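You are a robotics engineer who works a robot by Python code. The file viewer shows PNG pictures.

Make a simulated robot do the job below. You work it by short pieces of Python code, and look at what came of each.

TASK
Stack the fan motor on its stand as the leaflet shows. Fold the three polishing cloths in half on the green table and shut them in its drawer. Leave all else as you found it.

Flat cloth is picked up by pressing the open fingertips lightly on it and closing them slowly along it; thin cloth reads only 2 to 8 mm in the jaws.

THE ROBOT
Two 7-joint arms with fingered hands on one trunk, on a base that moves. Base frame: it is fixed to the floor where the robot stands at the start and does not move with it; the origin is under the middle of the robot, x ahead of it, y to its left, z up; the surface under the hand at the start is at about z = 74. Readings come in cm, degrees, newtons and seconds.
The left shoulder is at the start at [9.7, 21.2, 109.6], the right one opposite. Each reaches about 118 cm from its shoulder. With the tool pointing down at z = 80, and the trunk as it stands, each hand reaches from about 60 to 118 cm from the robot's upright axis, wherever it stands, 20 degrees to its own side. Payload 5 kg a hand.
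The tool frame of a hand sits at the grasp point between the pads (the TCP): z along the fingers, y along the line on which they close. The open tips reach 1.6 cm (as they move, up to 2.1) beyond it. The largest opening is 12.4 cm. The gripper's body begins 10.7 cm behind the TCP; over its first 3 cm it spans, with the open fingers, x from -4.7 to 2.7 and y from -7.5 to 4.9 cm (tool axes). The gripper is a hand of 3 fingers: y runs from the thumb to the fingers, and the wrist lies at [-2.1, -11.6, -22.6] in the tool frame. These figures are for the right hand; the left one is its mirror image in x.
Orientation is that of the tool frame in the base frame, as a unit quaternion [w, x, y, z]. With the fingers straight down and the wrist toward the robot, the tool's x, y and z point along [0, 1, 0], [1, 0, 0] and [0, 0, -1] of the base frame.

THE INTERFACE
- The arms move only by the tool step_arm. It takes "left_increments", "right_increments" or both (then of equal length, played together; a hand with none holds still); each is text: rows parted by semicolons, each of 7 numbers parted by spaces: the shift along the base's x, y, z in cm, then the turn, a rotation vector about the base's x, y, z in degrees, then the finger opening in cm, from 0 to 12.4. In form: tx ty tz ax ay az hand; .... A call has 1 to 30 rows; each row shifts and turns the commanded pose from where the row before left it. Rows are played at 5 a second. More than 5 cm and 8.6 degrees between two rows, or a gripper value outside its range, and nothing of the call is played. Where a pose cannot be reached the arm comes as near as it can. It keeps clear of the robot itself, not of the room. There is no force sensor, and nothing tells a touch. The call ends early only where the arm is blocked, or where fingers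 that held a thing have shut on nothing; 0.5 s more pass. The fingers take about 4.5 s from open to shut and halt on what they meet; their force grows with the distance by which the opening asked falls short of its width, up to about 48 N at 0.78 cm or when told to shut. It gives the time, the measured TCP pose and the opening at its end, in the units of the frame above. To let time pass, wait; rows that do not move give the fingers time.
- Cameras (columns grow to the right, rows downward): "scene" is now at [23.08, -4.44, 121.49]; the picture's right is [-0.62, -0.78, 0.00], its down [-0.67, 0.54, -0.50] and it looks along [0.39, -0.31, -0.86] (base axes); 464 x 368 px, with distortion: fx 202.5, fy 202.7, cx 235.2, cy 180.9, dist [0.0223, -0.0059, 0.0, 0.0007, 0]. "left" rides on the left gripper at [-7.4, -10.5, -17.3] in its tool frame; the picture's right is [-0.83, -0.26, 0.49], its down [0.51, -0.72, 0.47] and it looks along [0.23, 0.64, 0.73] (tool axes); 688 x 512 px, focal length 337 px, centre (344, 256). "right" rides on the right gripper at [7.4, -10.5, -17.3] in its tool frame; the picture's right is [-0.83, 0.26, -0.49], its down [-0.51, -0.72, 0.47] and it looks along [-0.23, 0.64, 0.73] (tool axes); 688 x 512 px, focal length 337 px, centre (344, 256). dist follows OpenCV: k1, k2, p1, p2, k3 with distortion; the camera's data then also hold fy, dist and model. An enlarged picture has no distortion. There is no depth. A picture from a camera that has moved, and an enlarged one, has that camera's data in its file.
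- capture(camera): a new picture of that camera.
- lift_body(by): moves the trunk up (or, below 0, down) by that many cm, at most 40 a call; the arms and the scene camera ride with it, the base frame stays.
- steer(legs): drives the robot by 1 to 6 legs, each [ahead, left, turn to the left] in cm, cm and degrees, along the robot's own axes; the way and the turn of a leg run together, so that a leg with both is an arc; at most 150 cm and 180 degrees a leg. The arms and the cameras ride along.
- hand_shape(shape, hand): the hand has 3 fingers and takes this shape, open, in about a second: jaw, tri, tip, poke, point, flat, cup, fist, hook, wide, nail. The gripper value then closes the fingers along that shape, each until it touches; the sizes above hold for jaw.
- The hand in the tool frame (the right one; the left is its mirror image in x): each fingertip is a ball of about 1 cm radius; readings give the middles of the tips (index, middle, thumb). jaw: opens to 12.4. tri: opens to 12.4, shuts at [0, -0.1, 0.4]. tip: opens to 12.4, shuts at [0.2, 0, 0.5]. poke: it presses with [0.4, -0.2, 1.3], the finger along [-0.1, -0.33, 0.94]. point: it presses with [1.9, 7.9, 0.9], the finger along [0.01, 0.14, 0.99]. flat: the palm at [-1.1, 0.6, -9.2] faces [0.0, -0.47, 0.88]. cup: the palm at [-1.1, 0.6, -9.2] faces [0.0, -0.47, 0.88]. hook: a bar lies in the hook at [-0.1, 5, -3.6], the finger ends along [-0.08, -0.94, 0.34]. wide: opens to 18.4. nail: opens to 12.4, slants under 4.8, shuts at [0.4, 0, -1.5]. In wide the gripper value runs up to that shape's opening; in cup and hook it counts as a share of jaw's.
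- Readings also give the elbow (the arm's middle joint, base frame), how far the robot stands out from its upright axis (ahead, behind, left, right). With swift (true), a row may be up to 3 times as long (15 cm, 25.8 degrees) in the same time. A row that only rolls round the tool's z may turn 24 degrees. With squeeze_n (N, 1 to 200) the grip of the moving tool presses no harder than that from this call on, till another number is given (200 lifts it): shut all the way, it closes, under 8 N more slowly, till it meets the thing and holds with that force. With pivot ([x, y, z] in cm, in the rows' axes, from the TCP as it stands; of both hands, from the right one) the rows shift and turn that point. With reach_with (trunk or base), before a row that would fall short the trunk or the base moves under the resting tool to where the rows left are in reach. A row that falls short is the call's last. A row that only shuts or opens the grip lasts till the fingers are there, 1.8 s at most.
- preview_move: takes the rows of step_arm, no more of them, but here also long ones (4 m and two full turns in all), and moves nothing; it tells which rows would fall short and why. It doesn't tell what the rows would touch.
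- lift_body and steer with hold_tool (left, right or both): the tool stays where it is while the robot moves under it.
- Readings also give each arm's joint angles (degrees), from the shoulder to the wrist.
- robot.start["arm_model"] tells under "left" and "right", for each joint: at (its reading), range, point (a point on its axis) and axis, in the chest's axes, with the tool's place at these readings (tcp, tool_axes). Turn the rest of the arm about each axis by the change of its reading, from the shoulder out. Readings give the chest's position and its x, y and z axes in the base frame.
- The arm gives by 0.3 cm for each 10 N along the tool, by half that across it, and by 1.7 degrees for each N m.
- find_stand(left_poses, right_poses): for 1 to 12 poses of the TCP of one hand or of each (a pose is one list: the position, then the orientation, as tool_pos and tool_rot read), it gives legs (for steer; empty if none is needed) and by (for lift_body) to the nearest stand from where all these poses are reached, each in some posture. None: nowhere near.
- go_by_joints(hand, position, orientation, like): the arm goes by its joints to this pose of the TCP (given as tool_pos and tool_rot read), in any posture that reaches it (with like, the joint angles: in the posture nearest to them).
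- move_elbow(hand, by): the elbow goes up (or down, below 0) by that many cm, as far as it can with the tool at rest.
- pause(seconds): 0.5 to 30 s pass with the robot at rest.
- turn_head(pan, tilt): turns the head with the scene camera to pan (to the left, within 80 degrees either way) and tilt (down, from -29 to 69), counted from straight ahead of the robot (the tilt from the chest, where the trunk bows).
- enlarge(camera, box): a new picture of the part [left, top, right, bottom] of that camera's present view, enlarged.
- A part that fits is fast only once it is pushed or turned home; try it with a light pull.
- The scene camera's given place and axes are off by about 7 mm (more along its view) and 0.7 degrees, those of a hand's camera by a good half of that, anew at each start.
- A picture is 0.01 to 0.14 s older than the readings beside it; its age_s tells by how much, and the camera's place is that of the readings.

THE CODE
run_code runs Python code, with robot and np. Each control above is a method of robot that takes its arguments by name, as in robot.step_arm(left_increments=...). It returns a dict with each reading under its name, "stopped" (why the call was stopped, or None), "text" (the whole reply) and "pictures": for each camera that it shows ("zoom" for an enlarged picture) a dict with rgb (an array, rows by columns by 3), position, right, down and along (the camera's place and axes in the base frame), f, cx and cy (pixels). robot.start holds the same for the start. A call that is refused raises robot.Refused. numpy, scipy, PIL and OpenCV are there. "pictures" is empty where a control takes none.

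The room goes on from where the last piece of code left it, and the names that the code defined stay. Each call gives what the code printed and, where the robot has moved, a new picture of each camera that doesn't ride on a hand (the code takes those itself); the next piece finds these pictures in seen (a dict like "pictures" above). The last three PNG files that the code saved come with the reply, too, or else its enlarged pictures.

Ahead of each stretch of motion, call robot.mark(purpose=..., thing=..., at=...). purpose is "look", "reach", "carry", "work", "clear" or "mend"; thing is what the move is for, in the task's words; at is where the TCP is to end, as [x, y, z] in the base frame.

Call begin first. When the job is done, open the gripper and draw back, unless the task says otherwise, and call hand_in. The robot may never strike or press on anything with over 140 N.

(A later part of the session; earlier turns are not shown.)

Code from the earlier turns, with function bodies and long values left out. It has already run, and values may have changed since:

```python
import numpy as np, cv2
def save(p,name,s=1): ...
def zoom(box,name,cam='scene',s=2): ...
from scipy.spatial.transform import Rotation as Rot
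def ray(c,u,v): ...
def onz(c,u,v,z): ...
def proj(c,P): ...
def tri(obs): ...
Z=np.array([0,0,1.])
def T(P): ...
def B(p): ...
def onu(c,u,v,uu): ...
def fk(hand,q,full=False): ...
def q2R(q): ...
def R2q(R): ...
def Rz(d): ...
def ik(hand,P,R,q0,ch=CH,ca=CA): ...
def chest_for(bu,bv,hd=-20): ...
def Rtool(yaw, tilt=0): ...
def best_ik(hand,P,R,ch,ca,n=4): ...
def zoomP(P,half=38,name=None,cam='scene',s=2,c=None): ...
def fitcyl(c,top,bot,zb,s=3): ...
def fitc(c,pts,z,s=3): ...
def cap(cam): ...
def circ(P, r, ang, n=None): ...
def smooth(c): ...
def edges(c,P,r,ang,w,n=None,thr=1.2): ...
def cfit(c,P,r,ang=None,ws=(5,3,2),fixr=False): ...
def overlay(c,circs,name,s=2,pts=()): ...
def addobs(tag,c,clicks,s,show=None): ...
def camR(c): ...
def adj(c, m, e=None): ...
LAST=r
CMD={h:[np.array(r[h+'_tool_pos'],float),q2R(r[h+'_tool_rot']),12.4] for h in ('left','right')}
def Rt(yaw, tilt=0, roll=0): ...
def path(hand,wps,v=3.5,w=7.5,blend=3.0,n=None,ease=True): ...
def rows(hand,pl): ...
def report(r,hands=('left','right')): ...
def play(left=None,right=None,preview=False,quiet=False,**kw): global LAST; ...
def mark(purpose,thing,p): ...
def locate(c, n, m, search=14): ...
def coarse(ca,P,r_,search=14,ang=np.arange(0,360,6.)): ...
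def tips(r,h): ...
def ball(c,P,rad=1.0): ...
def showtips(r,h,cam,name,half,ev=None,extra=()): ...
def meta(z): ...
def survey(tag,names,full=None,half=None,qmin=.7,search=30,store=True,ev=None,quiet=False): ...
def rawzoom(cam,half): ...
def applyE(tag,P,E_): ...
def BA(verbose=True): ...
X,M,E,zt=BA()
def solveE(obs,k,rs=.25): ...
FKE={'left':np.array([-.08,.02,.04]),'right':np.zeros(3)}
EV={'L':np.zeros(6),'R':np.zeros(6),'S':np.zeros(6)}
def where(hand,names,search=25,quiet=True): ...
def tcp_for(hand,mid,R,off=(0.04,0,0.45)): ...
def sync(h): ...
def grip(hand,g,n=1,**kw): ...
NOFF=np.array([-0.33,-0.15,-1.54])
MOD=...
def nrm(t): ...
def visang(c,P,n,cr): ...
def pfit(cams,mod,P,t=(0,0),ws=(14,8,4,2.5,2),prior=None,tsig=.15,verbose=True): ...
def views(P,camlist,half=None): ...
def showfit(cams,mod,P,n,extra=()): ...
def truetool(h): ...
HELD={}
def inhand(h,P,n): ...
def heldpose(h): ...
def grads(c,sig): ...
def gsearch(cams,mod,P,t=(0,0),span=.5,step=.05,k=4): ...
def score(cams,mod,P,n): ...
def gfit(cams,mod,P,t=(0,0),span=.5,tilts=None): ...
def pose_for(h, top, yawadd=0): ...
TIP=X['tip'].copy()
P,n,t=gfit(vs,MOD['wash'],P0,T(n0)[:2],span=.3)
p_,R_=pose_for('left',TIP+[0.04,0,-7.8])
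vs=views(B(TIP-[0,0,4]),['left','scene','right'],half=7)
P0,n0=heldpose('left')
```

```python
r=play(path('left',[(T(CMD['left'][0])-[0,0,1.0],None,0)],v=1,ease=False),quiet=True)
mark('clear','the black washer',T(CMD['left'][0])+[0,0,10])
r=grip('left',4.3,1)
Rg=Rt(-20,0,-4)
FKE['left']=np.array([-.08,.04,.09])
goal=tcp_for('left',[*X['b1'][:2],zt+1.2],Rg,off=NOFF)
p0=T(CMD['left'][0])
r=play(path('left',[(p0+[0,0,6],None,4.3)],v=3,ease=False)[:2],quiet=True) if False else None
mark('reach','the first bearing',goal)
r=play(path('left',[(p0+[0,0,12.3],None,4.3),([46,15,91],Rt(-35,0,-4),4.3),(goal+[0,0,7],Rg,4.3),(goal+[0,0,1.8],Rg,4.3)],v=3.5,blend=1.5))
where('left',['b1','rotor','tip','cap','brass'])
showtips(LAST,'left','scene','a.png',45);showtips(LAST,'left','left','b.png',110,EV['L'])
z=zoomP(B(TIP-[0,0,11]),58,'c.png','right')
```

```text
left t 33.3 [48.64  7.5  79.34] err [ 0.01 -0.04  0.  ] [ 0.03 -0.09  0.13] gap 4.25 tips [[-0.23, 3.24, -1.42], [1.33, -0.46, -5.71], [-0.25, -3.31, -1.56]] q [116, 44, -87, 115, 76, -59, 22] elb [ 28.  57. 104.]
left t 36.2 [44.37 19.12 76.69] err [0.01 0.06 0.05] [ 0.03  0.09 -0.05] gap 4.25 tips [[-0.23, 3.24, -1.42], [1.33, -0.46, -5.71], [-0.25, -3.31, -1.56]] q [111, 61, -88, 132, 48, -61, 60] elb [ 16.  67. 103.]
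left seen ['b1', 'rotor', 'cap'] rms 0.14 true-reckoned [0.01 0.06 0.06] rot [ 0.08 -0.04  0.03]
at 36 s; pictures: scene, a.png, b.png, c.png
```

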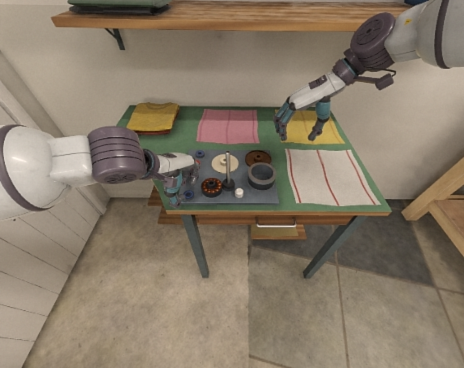

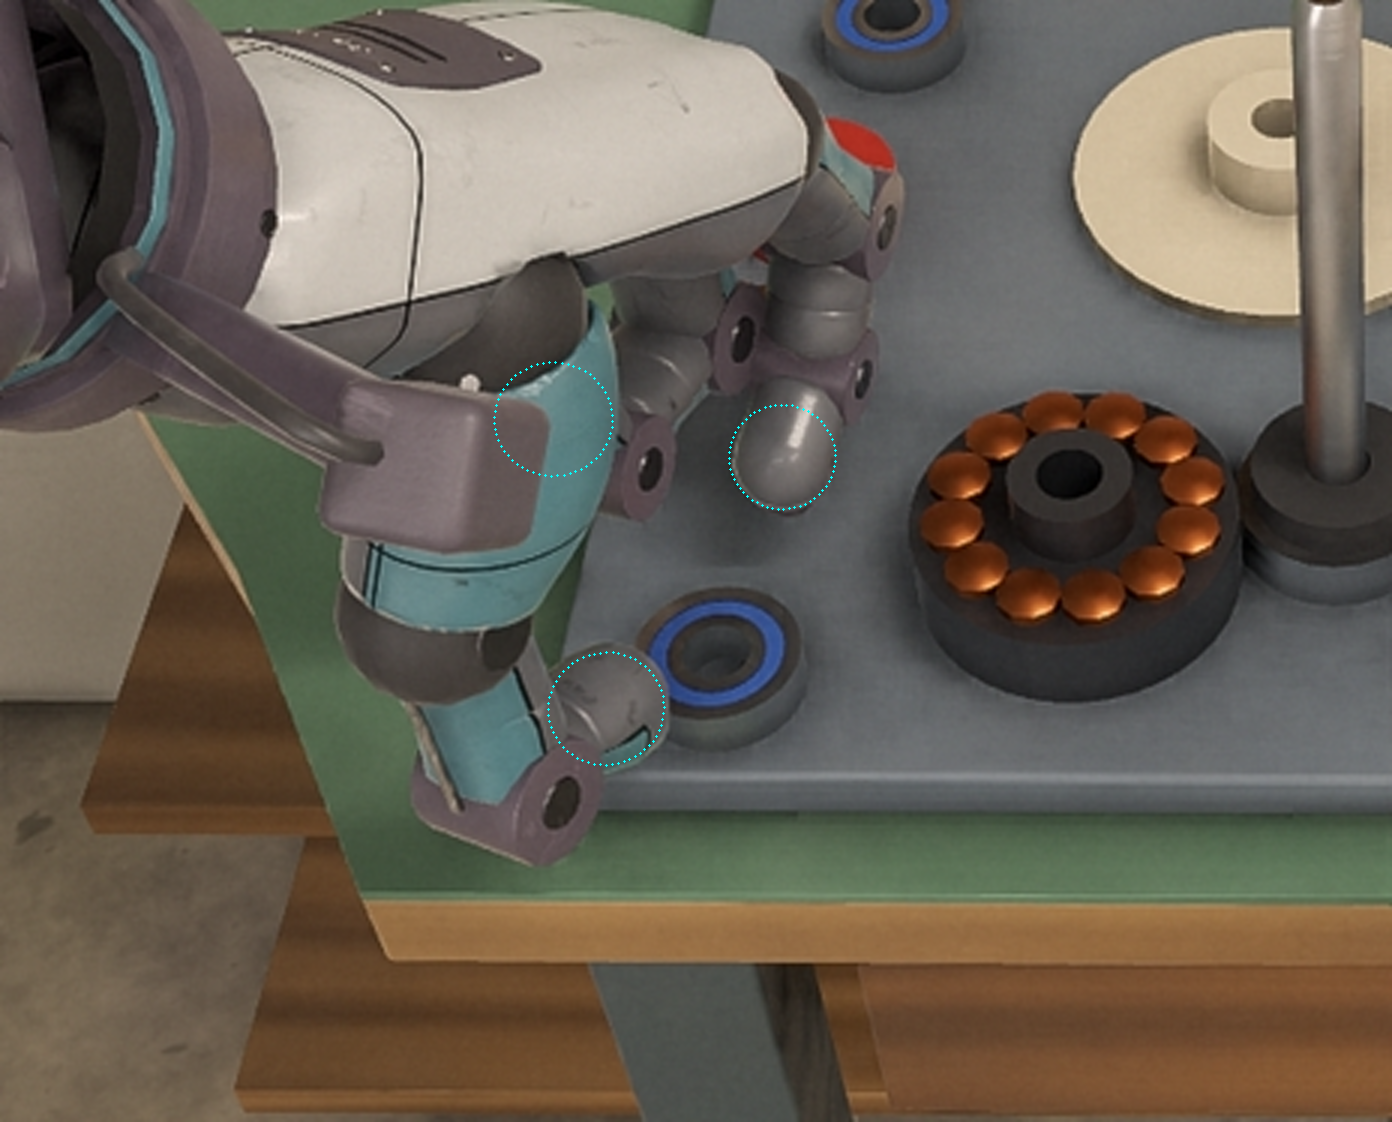

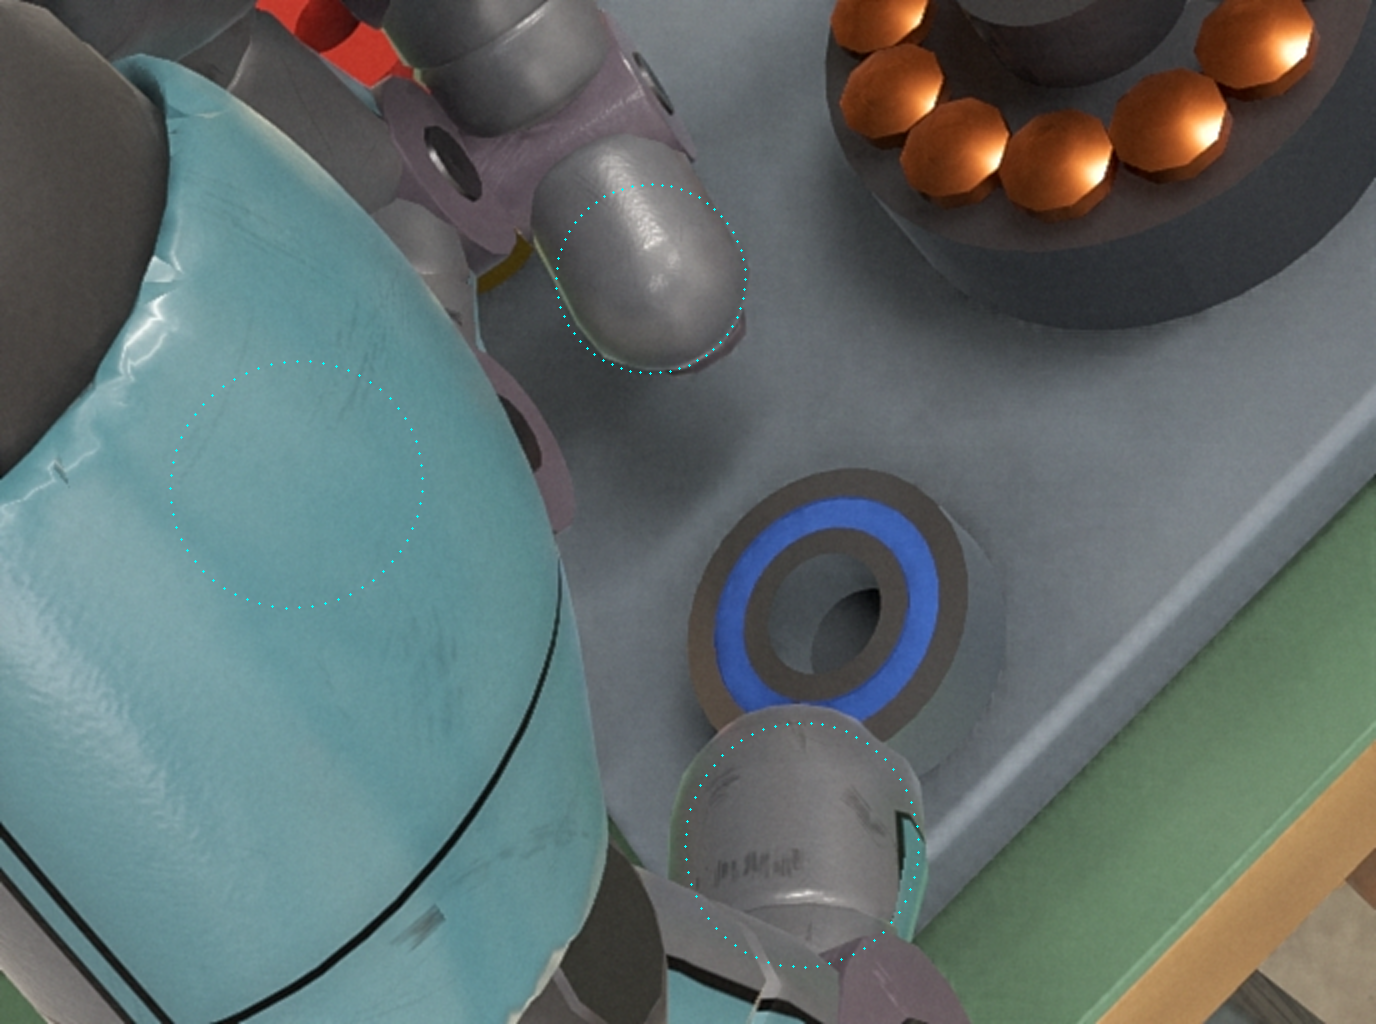

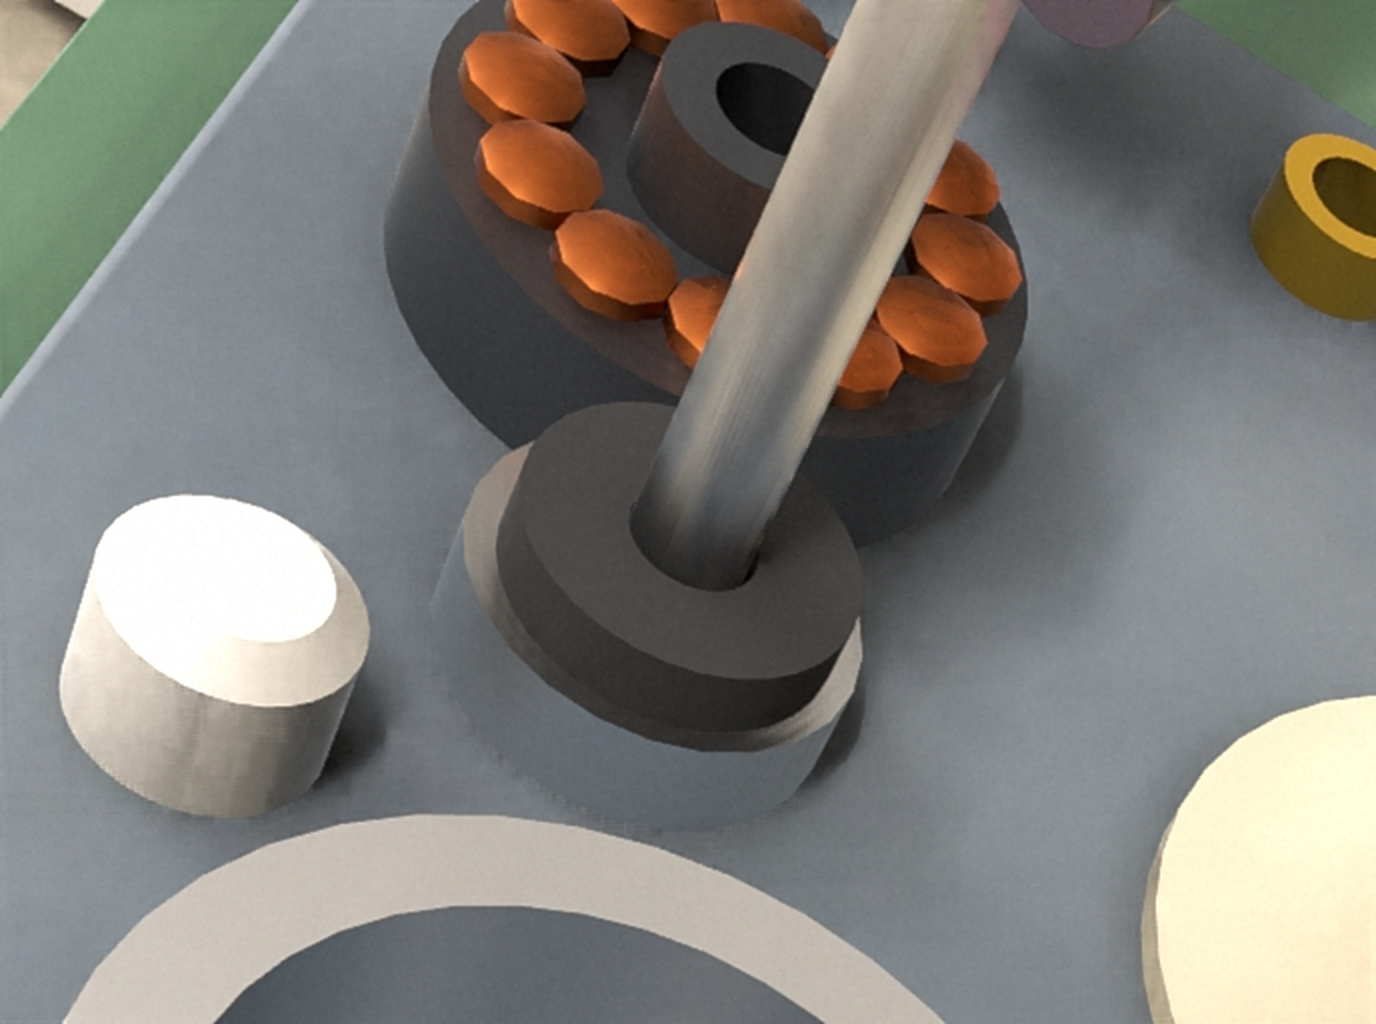

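```python
sync('left')
NOFF=np.array([-0.33,-0.12,-1.52])
goal=tcp_for('left',[*X['b1'][:2],zt+1.15],Rg,off=NOFF)
r=play(path('left',[(goal,Rg,4.3)],v=.8))
r=grip('left',0,1,squeeze_n=5)
mark('carry','the first bearing',TIP+[0,0,.5])
r=play(path('left',[(T(CMD['left'][0])+[0,0,3.2],Rg,0)],v=.8,ease=False))
def measure(h,mod,P0,cams,t0=(0,0),span=.4,half=None,tilts=None):
    vs=views(P0-[0,0,.4],cams,half); P,n,t=gfit(vs,MOD[mod],P0,t0,span=span,tilts=tilts); showfit(vs,MOD[mod],P,n); inhand(h,P,n); return P,n
where('left',['rotor','tip','cap','ring'])
measure('left','b',B(X['b1']+[0,0,3.15]),['left','scene','right'],tilts=[(0,0),(-.1,.04),(.1,-.04)])
```

```text
left t 37.4 [44.23 18.98 74.83] err [-0.01 -0.06 -0.01] [ 0.03  0.09 -0.16] gap 4.25 tips [[-0.23, 3.24, -1.42], [1.33, -0.46, -5.71], [-0.25, -3.31, -1.56]] q [109, 61, -89, 131, 46, -60, 60] elb [ 16.  67. 102.]
left t 38.9 [44.22 19.   74.87] err [-0.03 -0.05  0.03] [ 0.03  0.09 -0.16] gap 2.48 tips [[-0.57, 2.07, -1.37], [1.33, -0.4, -6.23], [-0.36, -2.41, -1.67]] q [109, 61, -89, 131, 46, -60, 60] elb [ 16.  67. 102.]
left t 40.3 [44.23 18.96 78.04] err [-0.01 -0.09 -0.  ] [ 0.11  0.01 -0.05] gap 2.45 tips [[-0.57, 2.07, -1.37], [1.28, -0.29, -6.92], [-0.36, -2.41, -1.67]] q [112, 61, -88, 132, 49, -62, 60] elb [ 17.  67. 104.]
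left seen ['rotor', 'tip', 'cap', 'ring'] rms 0.04 true-reckoned [-0.01  0.07  0.1 ] rot [ 0.13 -0.1   0.02]
fit top [44.01 18.93 79.17] tilt deg [-8.28  2.55] inl [0.37 0.78 0.58]
in hand (array([-0.23, -0.16, -1.03]), array([-0.07, -0.15, -0.99]))
at 40 s; pictures: scene, a.png, b.png, c.png
```

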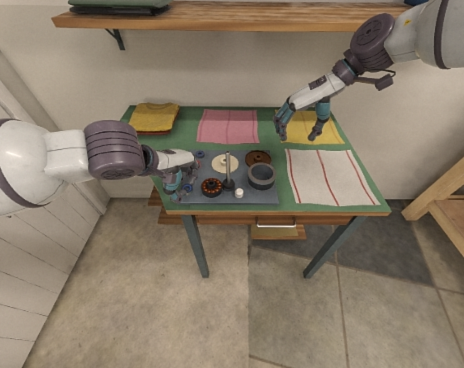

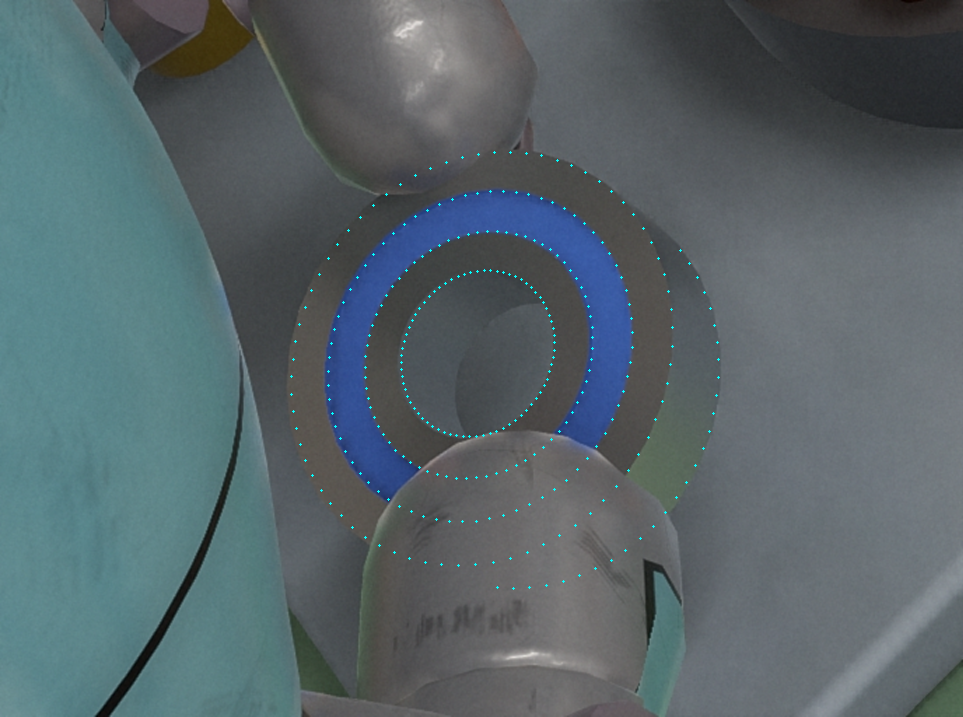

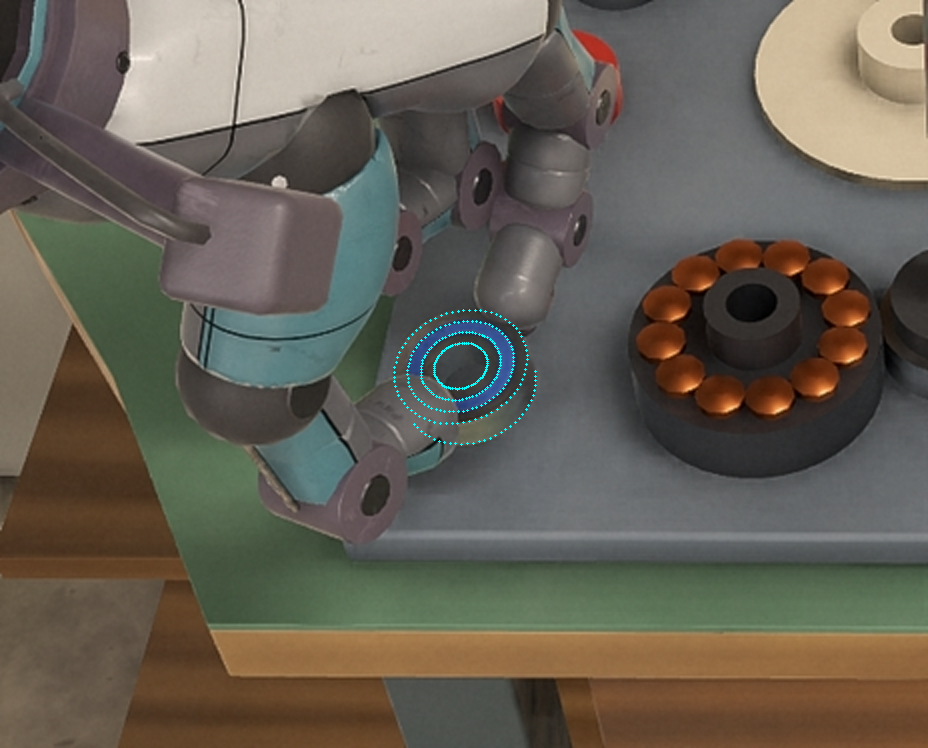

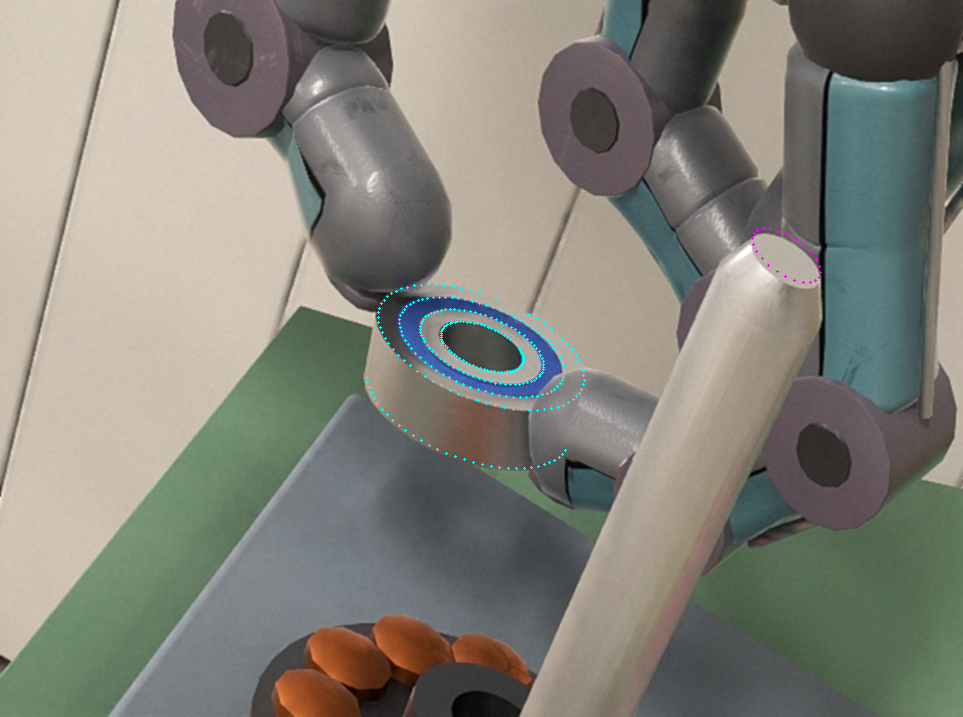

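```python
p_,R_=pose_for('left',TIP+[0,0,.97+.6],yawadd=-20)
mark('carry','the first bearing',p_)
r=play(path('left',[([45.5,17,p_[2]+1.5],None,0),(p_+[-.5,2,1.2],R_,0),(p_,R_,0)],v=3,blend=2))
where('left',['rotor','cap','ring','brown','cream'])
P0,n0=heldpose('left'); print(T(P0),T(n0))
measure('left','b',P0,['left','scene','right'],T(n0)[:2],span=.3)
```

```text
left t 42.7 [48.3   7.42 89.55] err [ 0.04 -0.03 -0.13] [0.37 0.03 0.06] gap 2.45 tips [[-0.57, 2.07, -1.37], [1.28, -0.29, -6.92], [-0.36, -2.41, -1.67]] q [124, 43, -83, 117, 78, -70, 37] elb [ 29.  57. 109.]
left seen ['rotor', 'cap', 'ring', 'brown'] rms 0.10 true-reckoned [0.02 0.06 0.01] rot [ 0.1  -0.05  0.03]
[48.21  7.35 90.62] [ 0. -0.  1.]
fit top [48.19  7.38 90.75] tilt deg [-0.02 -0.27] inl [0.42 0.76 0.71]
in hand (array([-0.23, -0.22, -1.15]), array([-0.07, -0.15, -0.99]))
at 43 s; pictures: scene, a.png, b.png, c.png
```

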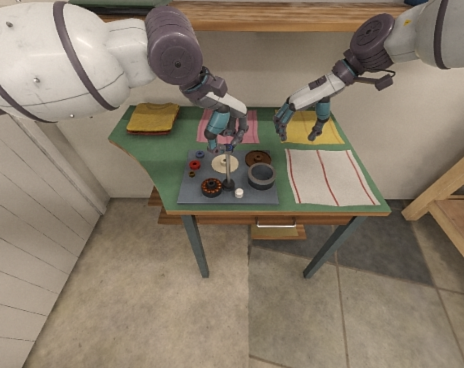

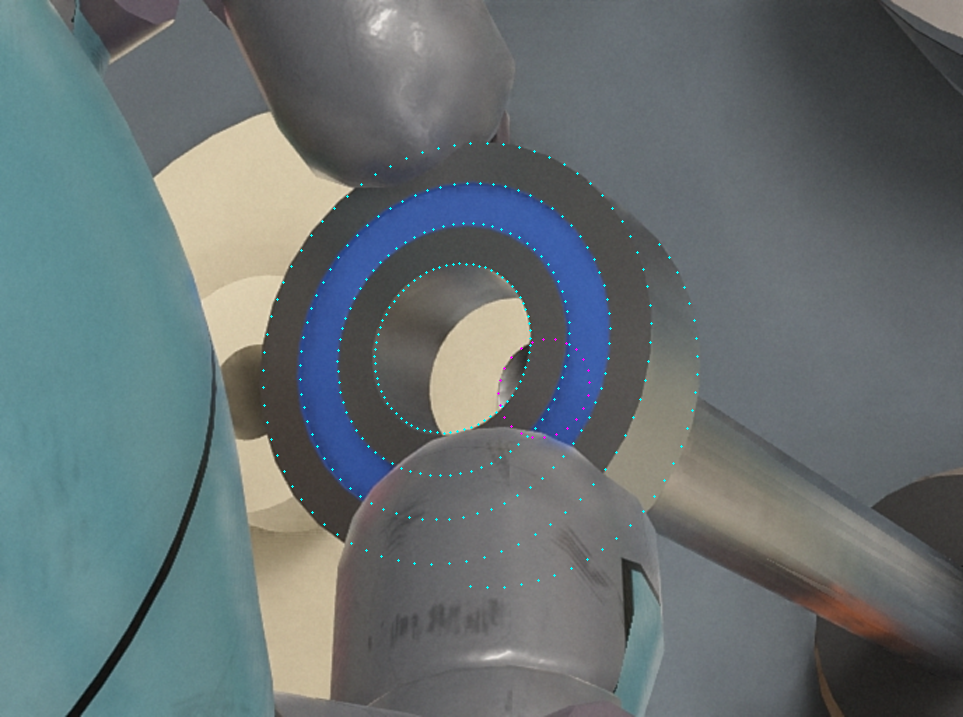

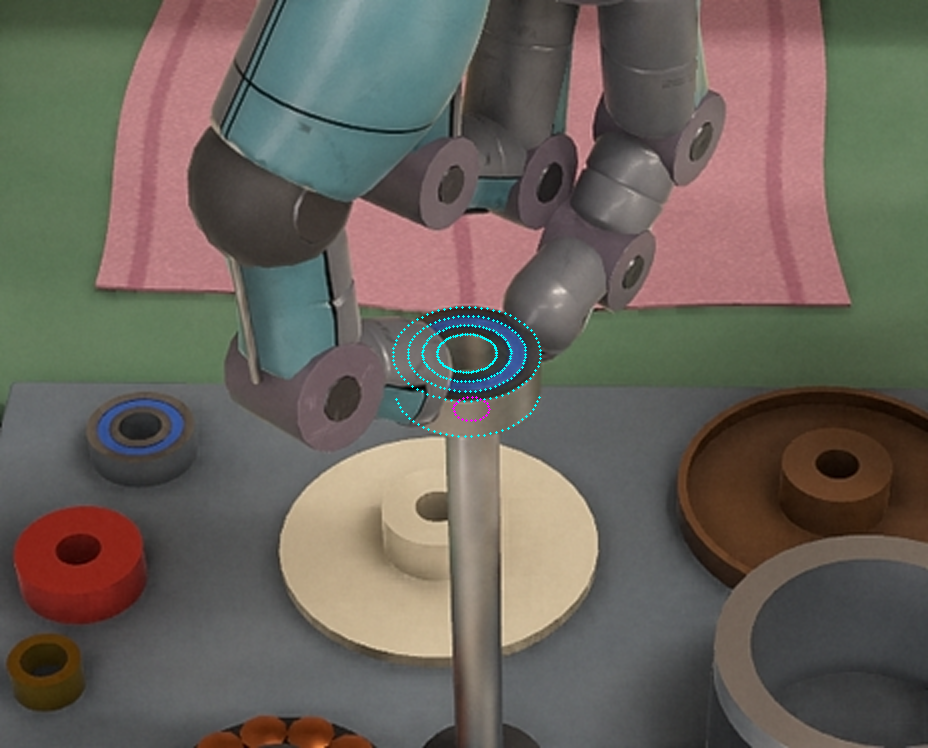

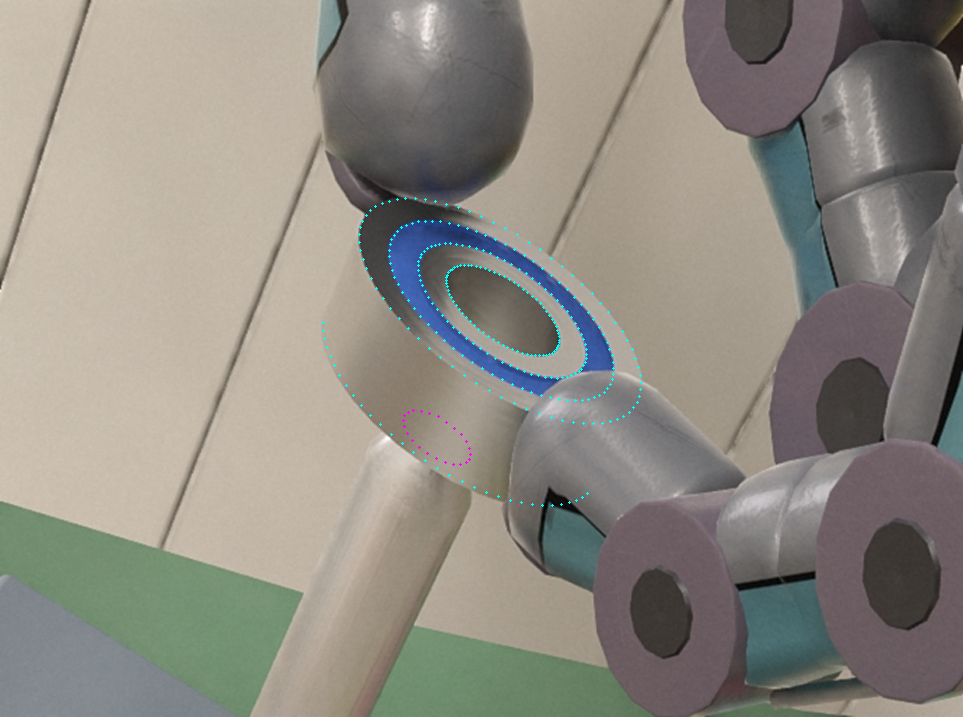

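```python
p_,R_=pose_for('left',TIP+[0,0,1.2]); p2,_=pose_for('left',TIP+[0,0,-1.0])
mark('carry','the first bearing',p2-[0,0,7])
r=play([(B(p_),R_,0)]+[(B(p_+(p2-p_)*k/4),R_,0) for k in (1,2,3,4)])
where('left',['rotor','cap','ring','brown','tip'])
P0,n0=heldpose('left'); print(T(P0),T(n0))
P,n=measure('left','b',P0,['left','scene','right'],T(n0)[:2],span=.3)
if np.linalg.norm(T(P)-TIP-[0,0,-1])<.25:
    p_,R_=pose_for('left',TIP+[0.03,0,-8.6])
    r=play(path('left',[(p_,R_,0)],v=1.4))
    vs=views(B(TIP-[0,0,4]),['left','scene','right'],half=7)
    P0,n0=heldpose('left'); showfit(vs,MOD['b'],P0,n0)
```

```text
left t 44.1 [48.25  7.34 87.14] err [ 0.06 -0.02 -0.04] [ 0.14 -0.08  0.18] gap 2.3 tips [[-0.57, 2.07, -1.37], [1.28, -0.29, -6.92], [-0.39, -2.52, -1.59]] q [122, 43, -84, 118, 76, -69, 37] elb [ 29.  57. 107.]
left seen ['rotor', 'cap', 'ring', 'brown', 'tip'] rms 0.06 true-reckoned [0.02 0.07 0.05] rot [ 0.08 -0.07  0.04]
[48.14  7.33 88.37] [-0.  0.  1.]
fit top [48.12  7.32 88.3 ] tilt deg [-0.64  0.11] inl [0.41 0.56 0.6 ]
in hand (array([-0.25, -0.21, -1.08]), array([-0.08, -0.16, -0.98]))
left t 46.0 [48.19  7.28 79.47] err [-0.02 -0.08 -0.07] [-0.05 -0.21  0.22] gap 2.3 tips [[-0.57, 2.07, -1.37], [1.28, -0.29, -6.92], [-0.38, -2.38, -1.59]] q [117, 43, -88, 117, 70, -64, 38] elb [ 28.  57. 104.]
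at 46 s; pictures: scene, a.png, b.png, c.png
```

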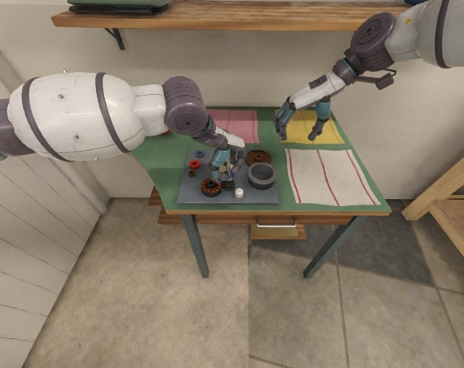

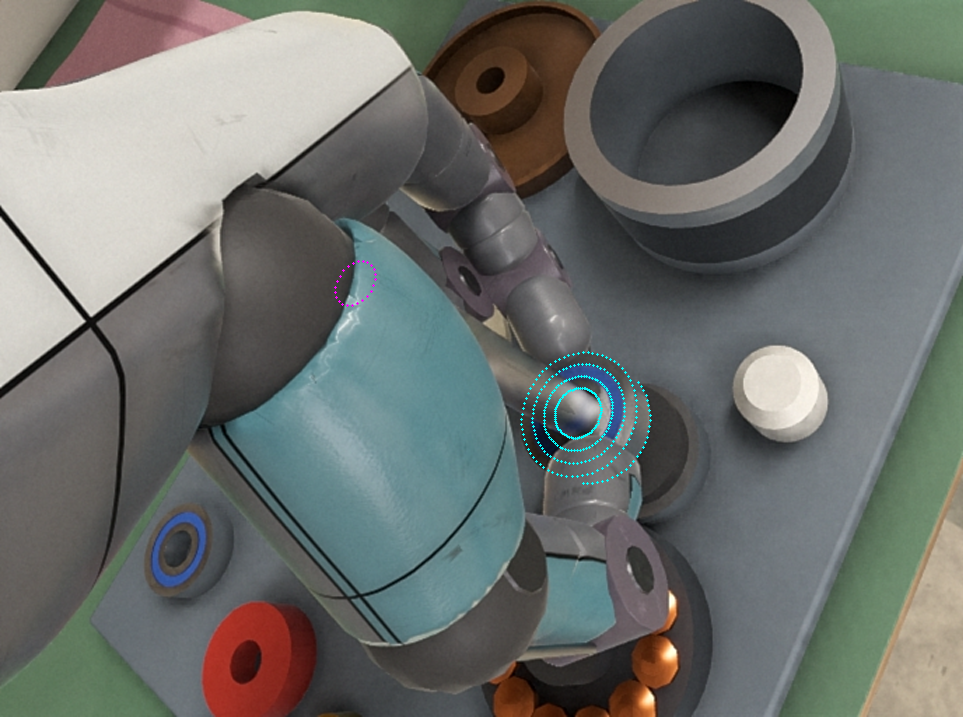

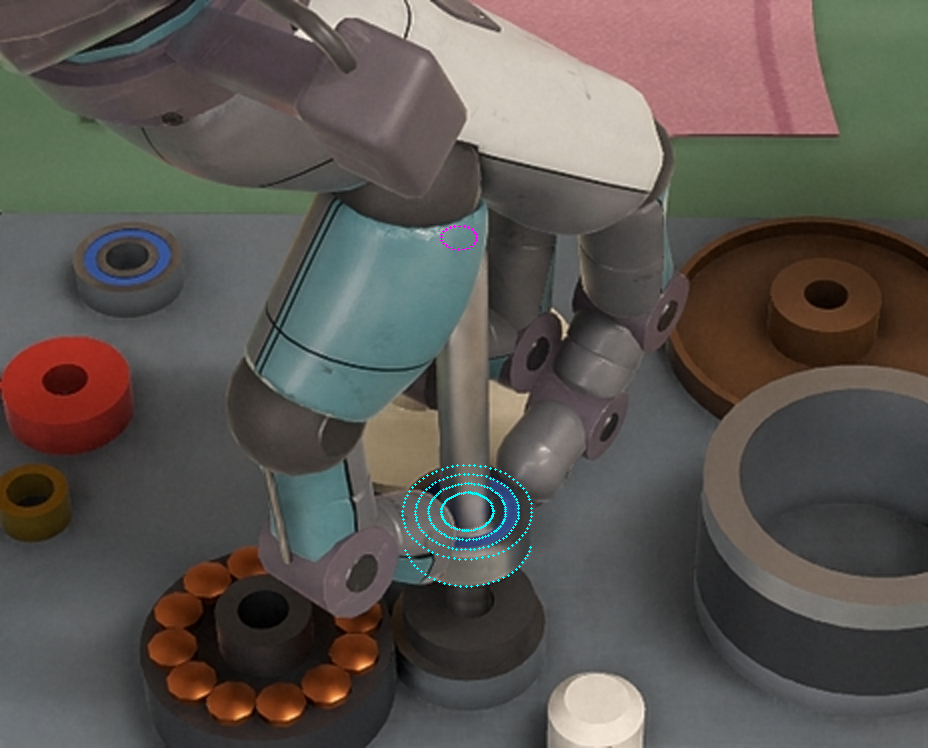

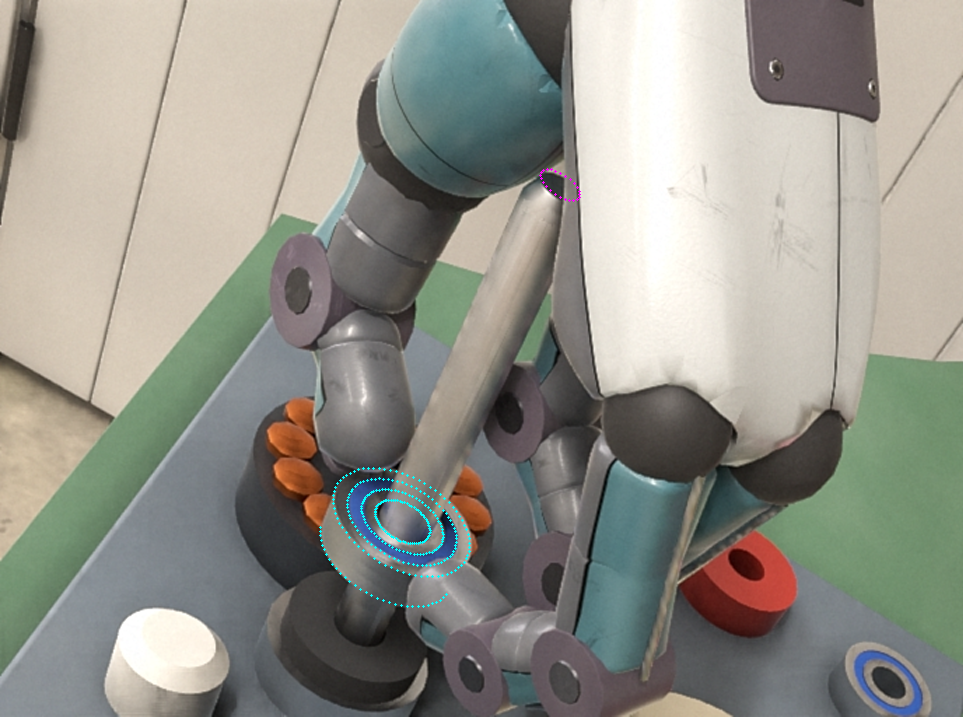

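```python
r=play(path('left',[(T(CMD['left'][0])-[0,0,.4],None,0)],v=1,ease=False),quiet=True)
mark('clear','the first bearing',T(CMD['left'][0])+[0,0,12.5])
r=grip('left',4.2,1)
p0=T(CMD['left'][0])
r=play(path('left',[(p0+[0,0,13.2],None,4.2)],v=3.5))
def seated(mod,ztop,cams=('scene','right'),span=.3,half=None):
    P0=B([TIP[0],TIP[1],ztop]); vs=views(P0,cams,half); P,n,t=gfit(vs,MOD[mod],P0,span=span); showfit(vs,MOD[mod],P,n); print('expected top',round(ztop,2)); return P
seated('b',X['foot'][2]+.78+.97,half=4)
Rg=Rt(-75,0,15)
TOFF=np.array([-0.05,-0.05,0.45])
goal=tcp_for('left',[*X['cap'][:2],zt+1.38],Rg,off=TOFF)
pl=path('left',[([goal[0],goal[1],91.8],Rg,5),(goal+[0,0,3],Rg,3.4)],v=3,blend=1.5)
play(pl,preview=True)
```

```text
left t 47.6 [48.21  7.28 79.1 ] err [ 0.   -0.08 -0.04] [-0.05 -0.21  0.22] gap 4.21 tips [[-0.39, 3.1, -1.49], [1.33, -0.45, -5.88], [-0.28, -3.22, -1.62]] q [117, 43, -88, 117, 70, -64, 38] elb [ 28.  57. 104.]
left t 49.1 [48.16  7.33 92.28] err [-0.05 -0.02 -0.06] [ 0.02 -0.3   0.22] gap 4.21 tips [[-0.39, 3.1, -1.49], [1.31, -0.53, -5.69], [-0.28, -3.22, -1.62]] q [126, 43, -82, 117, 82, -71, 37] elb [ 29.  57. 110.]
fit top [48.15  7.32 78.21] tilt deg [-0.14 -0.45] inl [0.75 0.64]
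expected top 78.21
11 every row is in reach
left fingertips at the last pose, as now bent (base frame): [[42.4, -14.7, 81.4], [43.3, -11.2, 85.9], [43.1, -8.5, 81.5]]
at 49 s; pictures: scene, a.png, b.png
```

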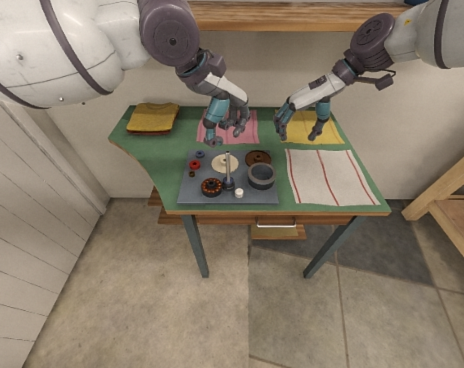

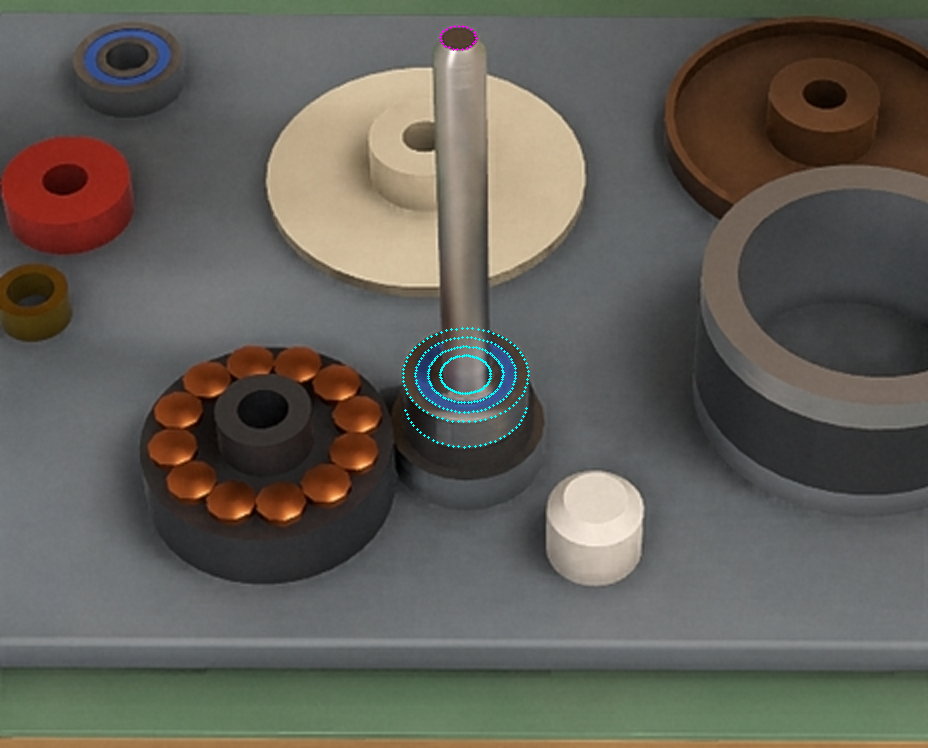

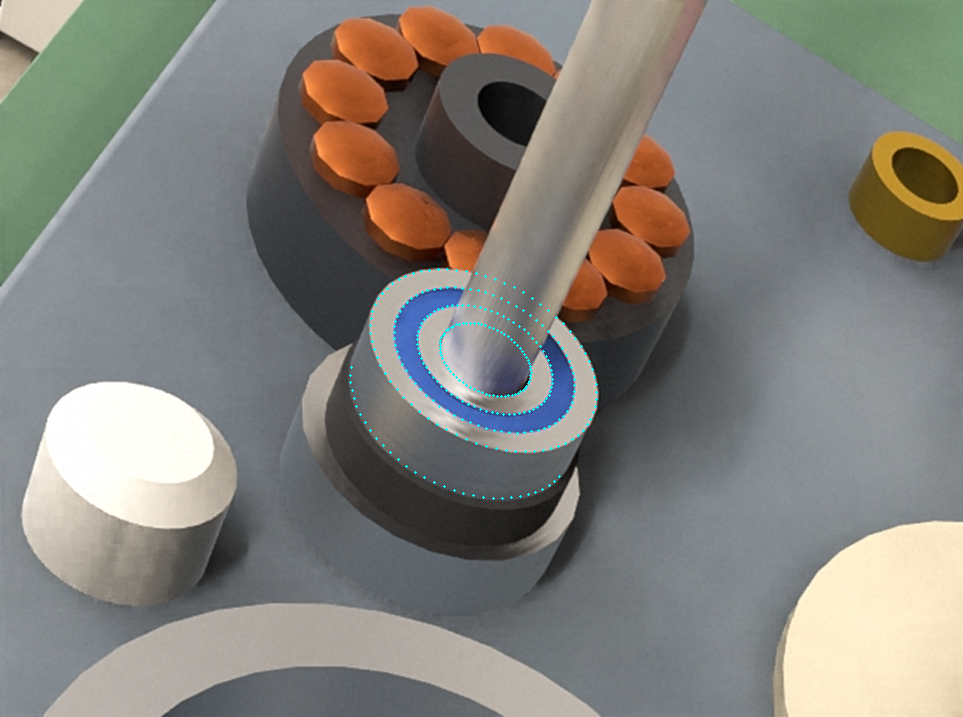

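```python
mark('reach','the white cap (it lies where the brown plate will hang)',goal)
r=robot.hand_shape(shape='tip',hand='left'); CMD['left'][2]=12.2
pl=path('left',[([goal[0],goal[1],91.8],Rg,3.6),(goal+[0,0,2.5],Rg,3.5)],v=2.5,blend=1.5)
r=play(pl)
where('left',['cap','ring','brown','rotor','tip'])
showtips(LAST,'left','scene','a.png',60);showtips(LAST,'left','left','b.png',130,EV['L']);showtips(LAST,'left','right','c.png',110,EV['R'])
```

```text
left t 53.0 [44.87  3.84 79.5 ] err [-0.02 -0.06 -0.07] [-0.08  0.03  0.25] gap 3.6 tips [[-0.22, 2.7, 0.5], [1.29, -0.47, -5.63], [0.02, -2.87, 0.35]] q [115, 44, -88, 125, 61, -54, 8] elb [ 28.  57. 103.]
left seen ['cap', 'rotor'] rms 0.05 true-reckoned [-0.04  0.07  0.03] rot [ 0.14 -0.01 -0.12]
at 53 s; pictures: scene, a.png, b.png, c.png
```

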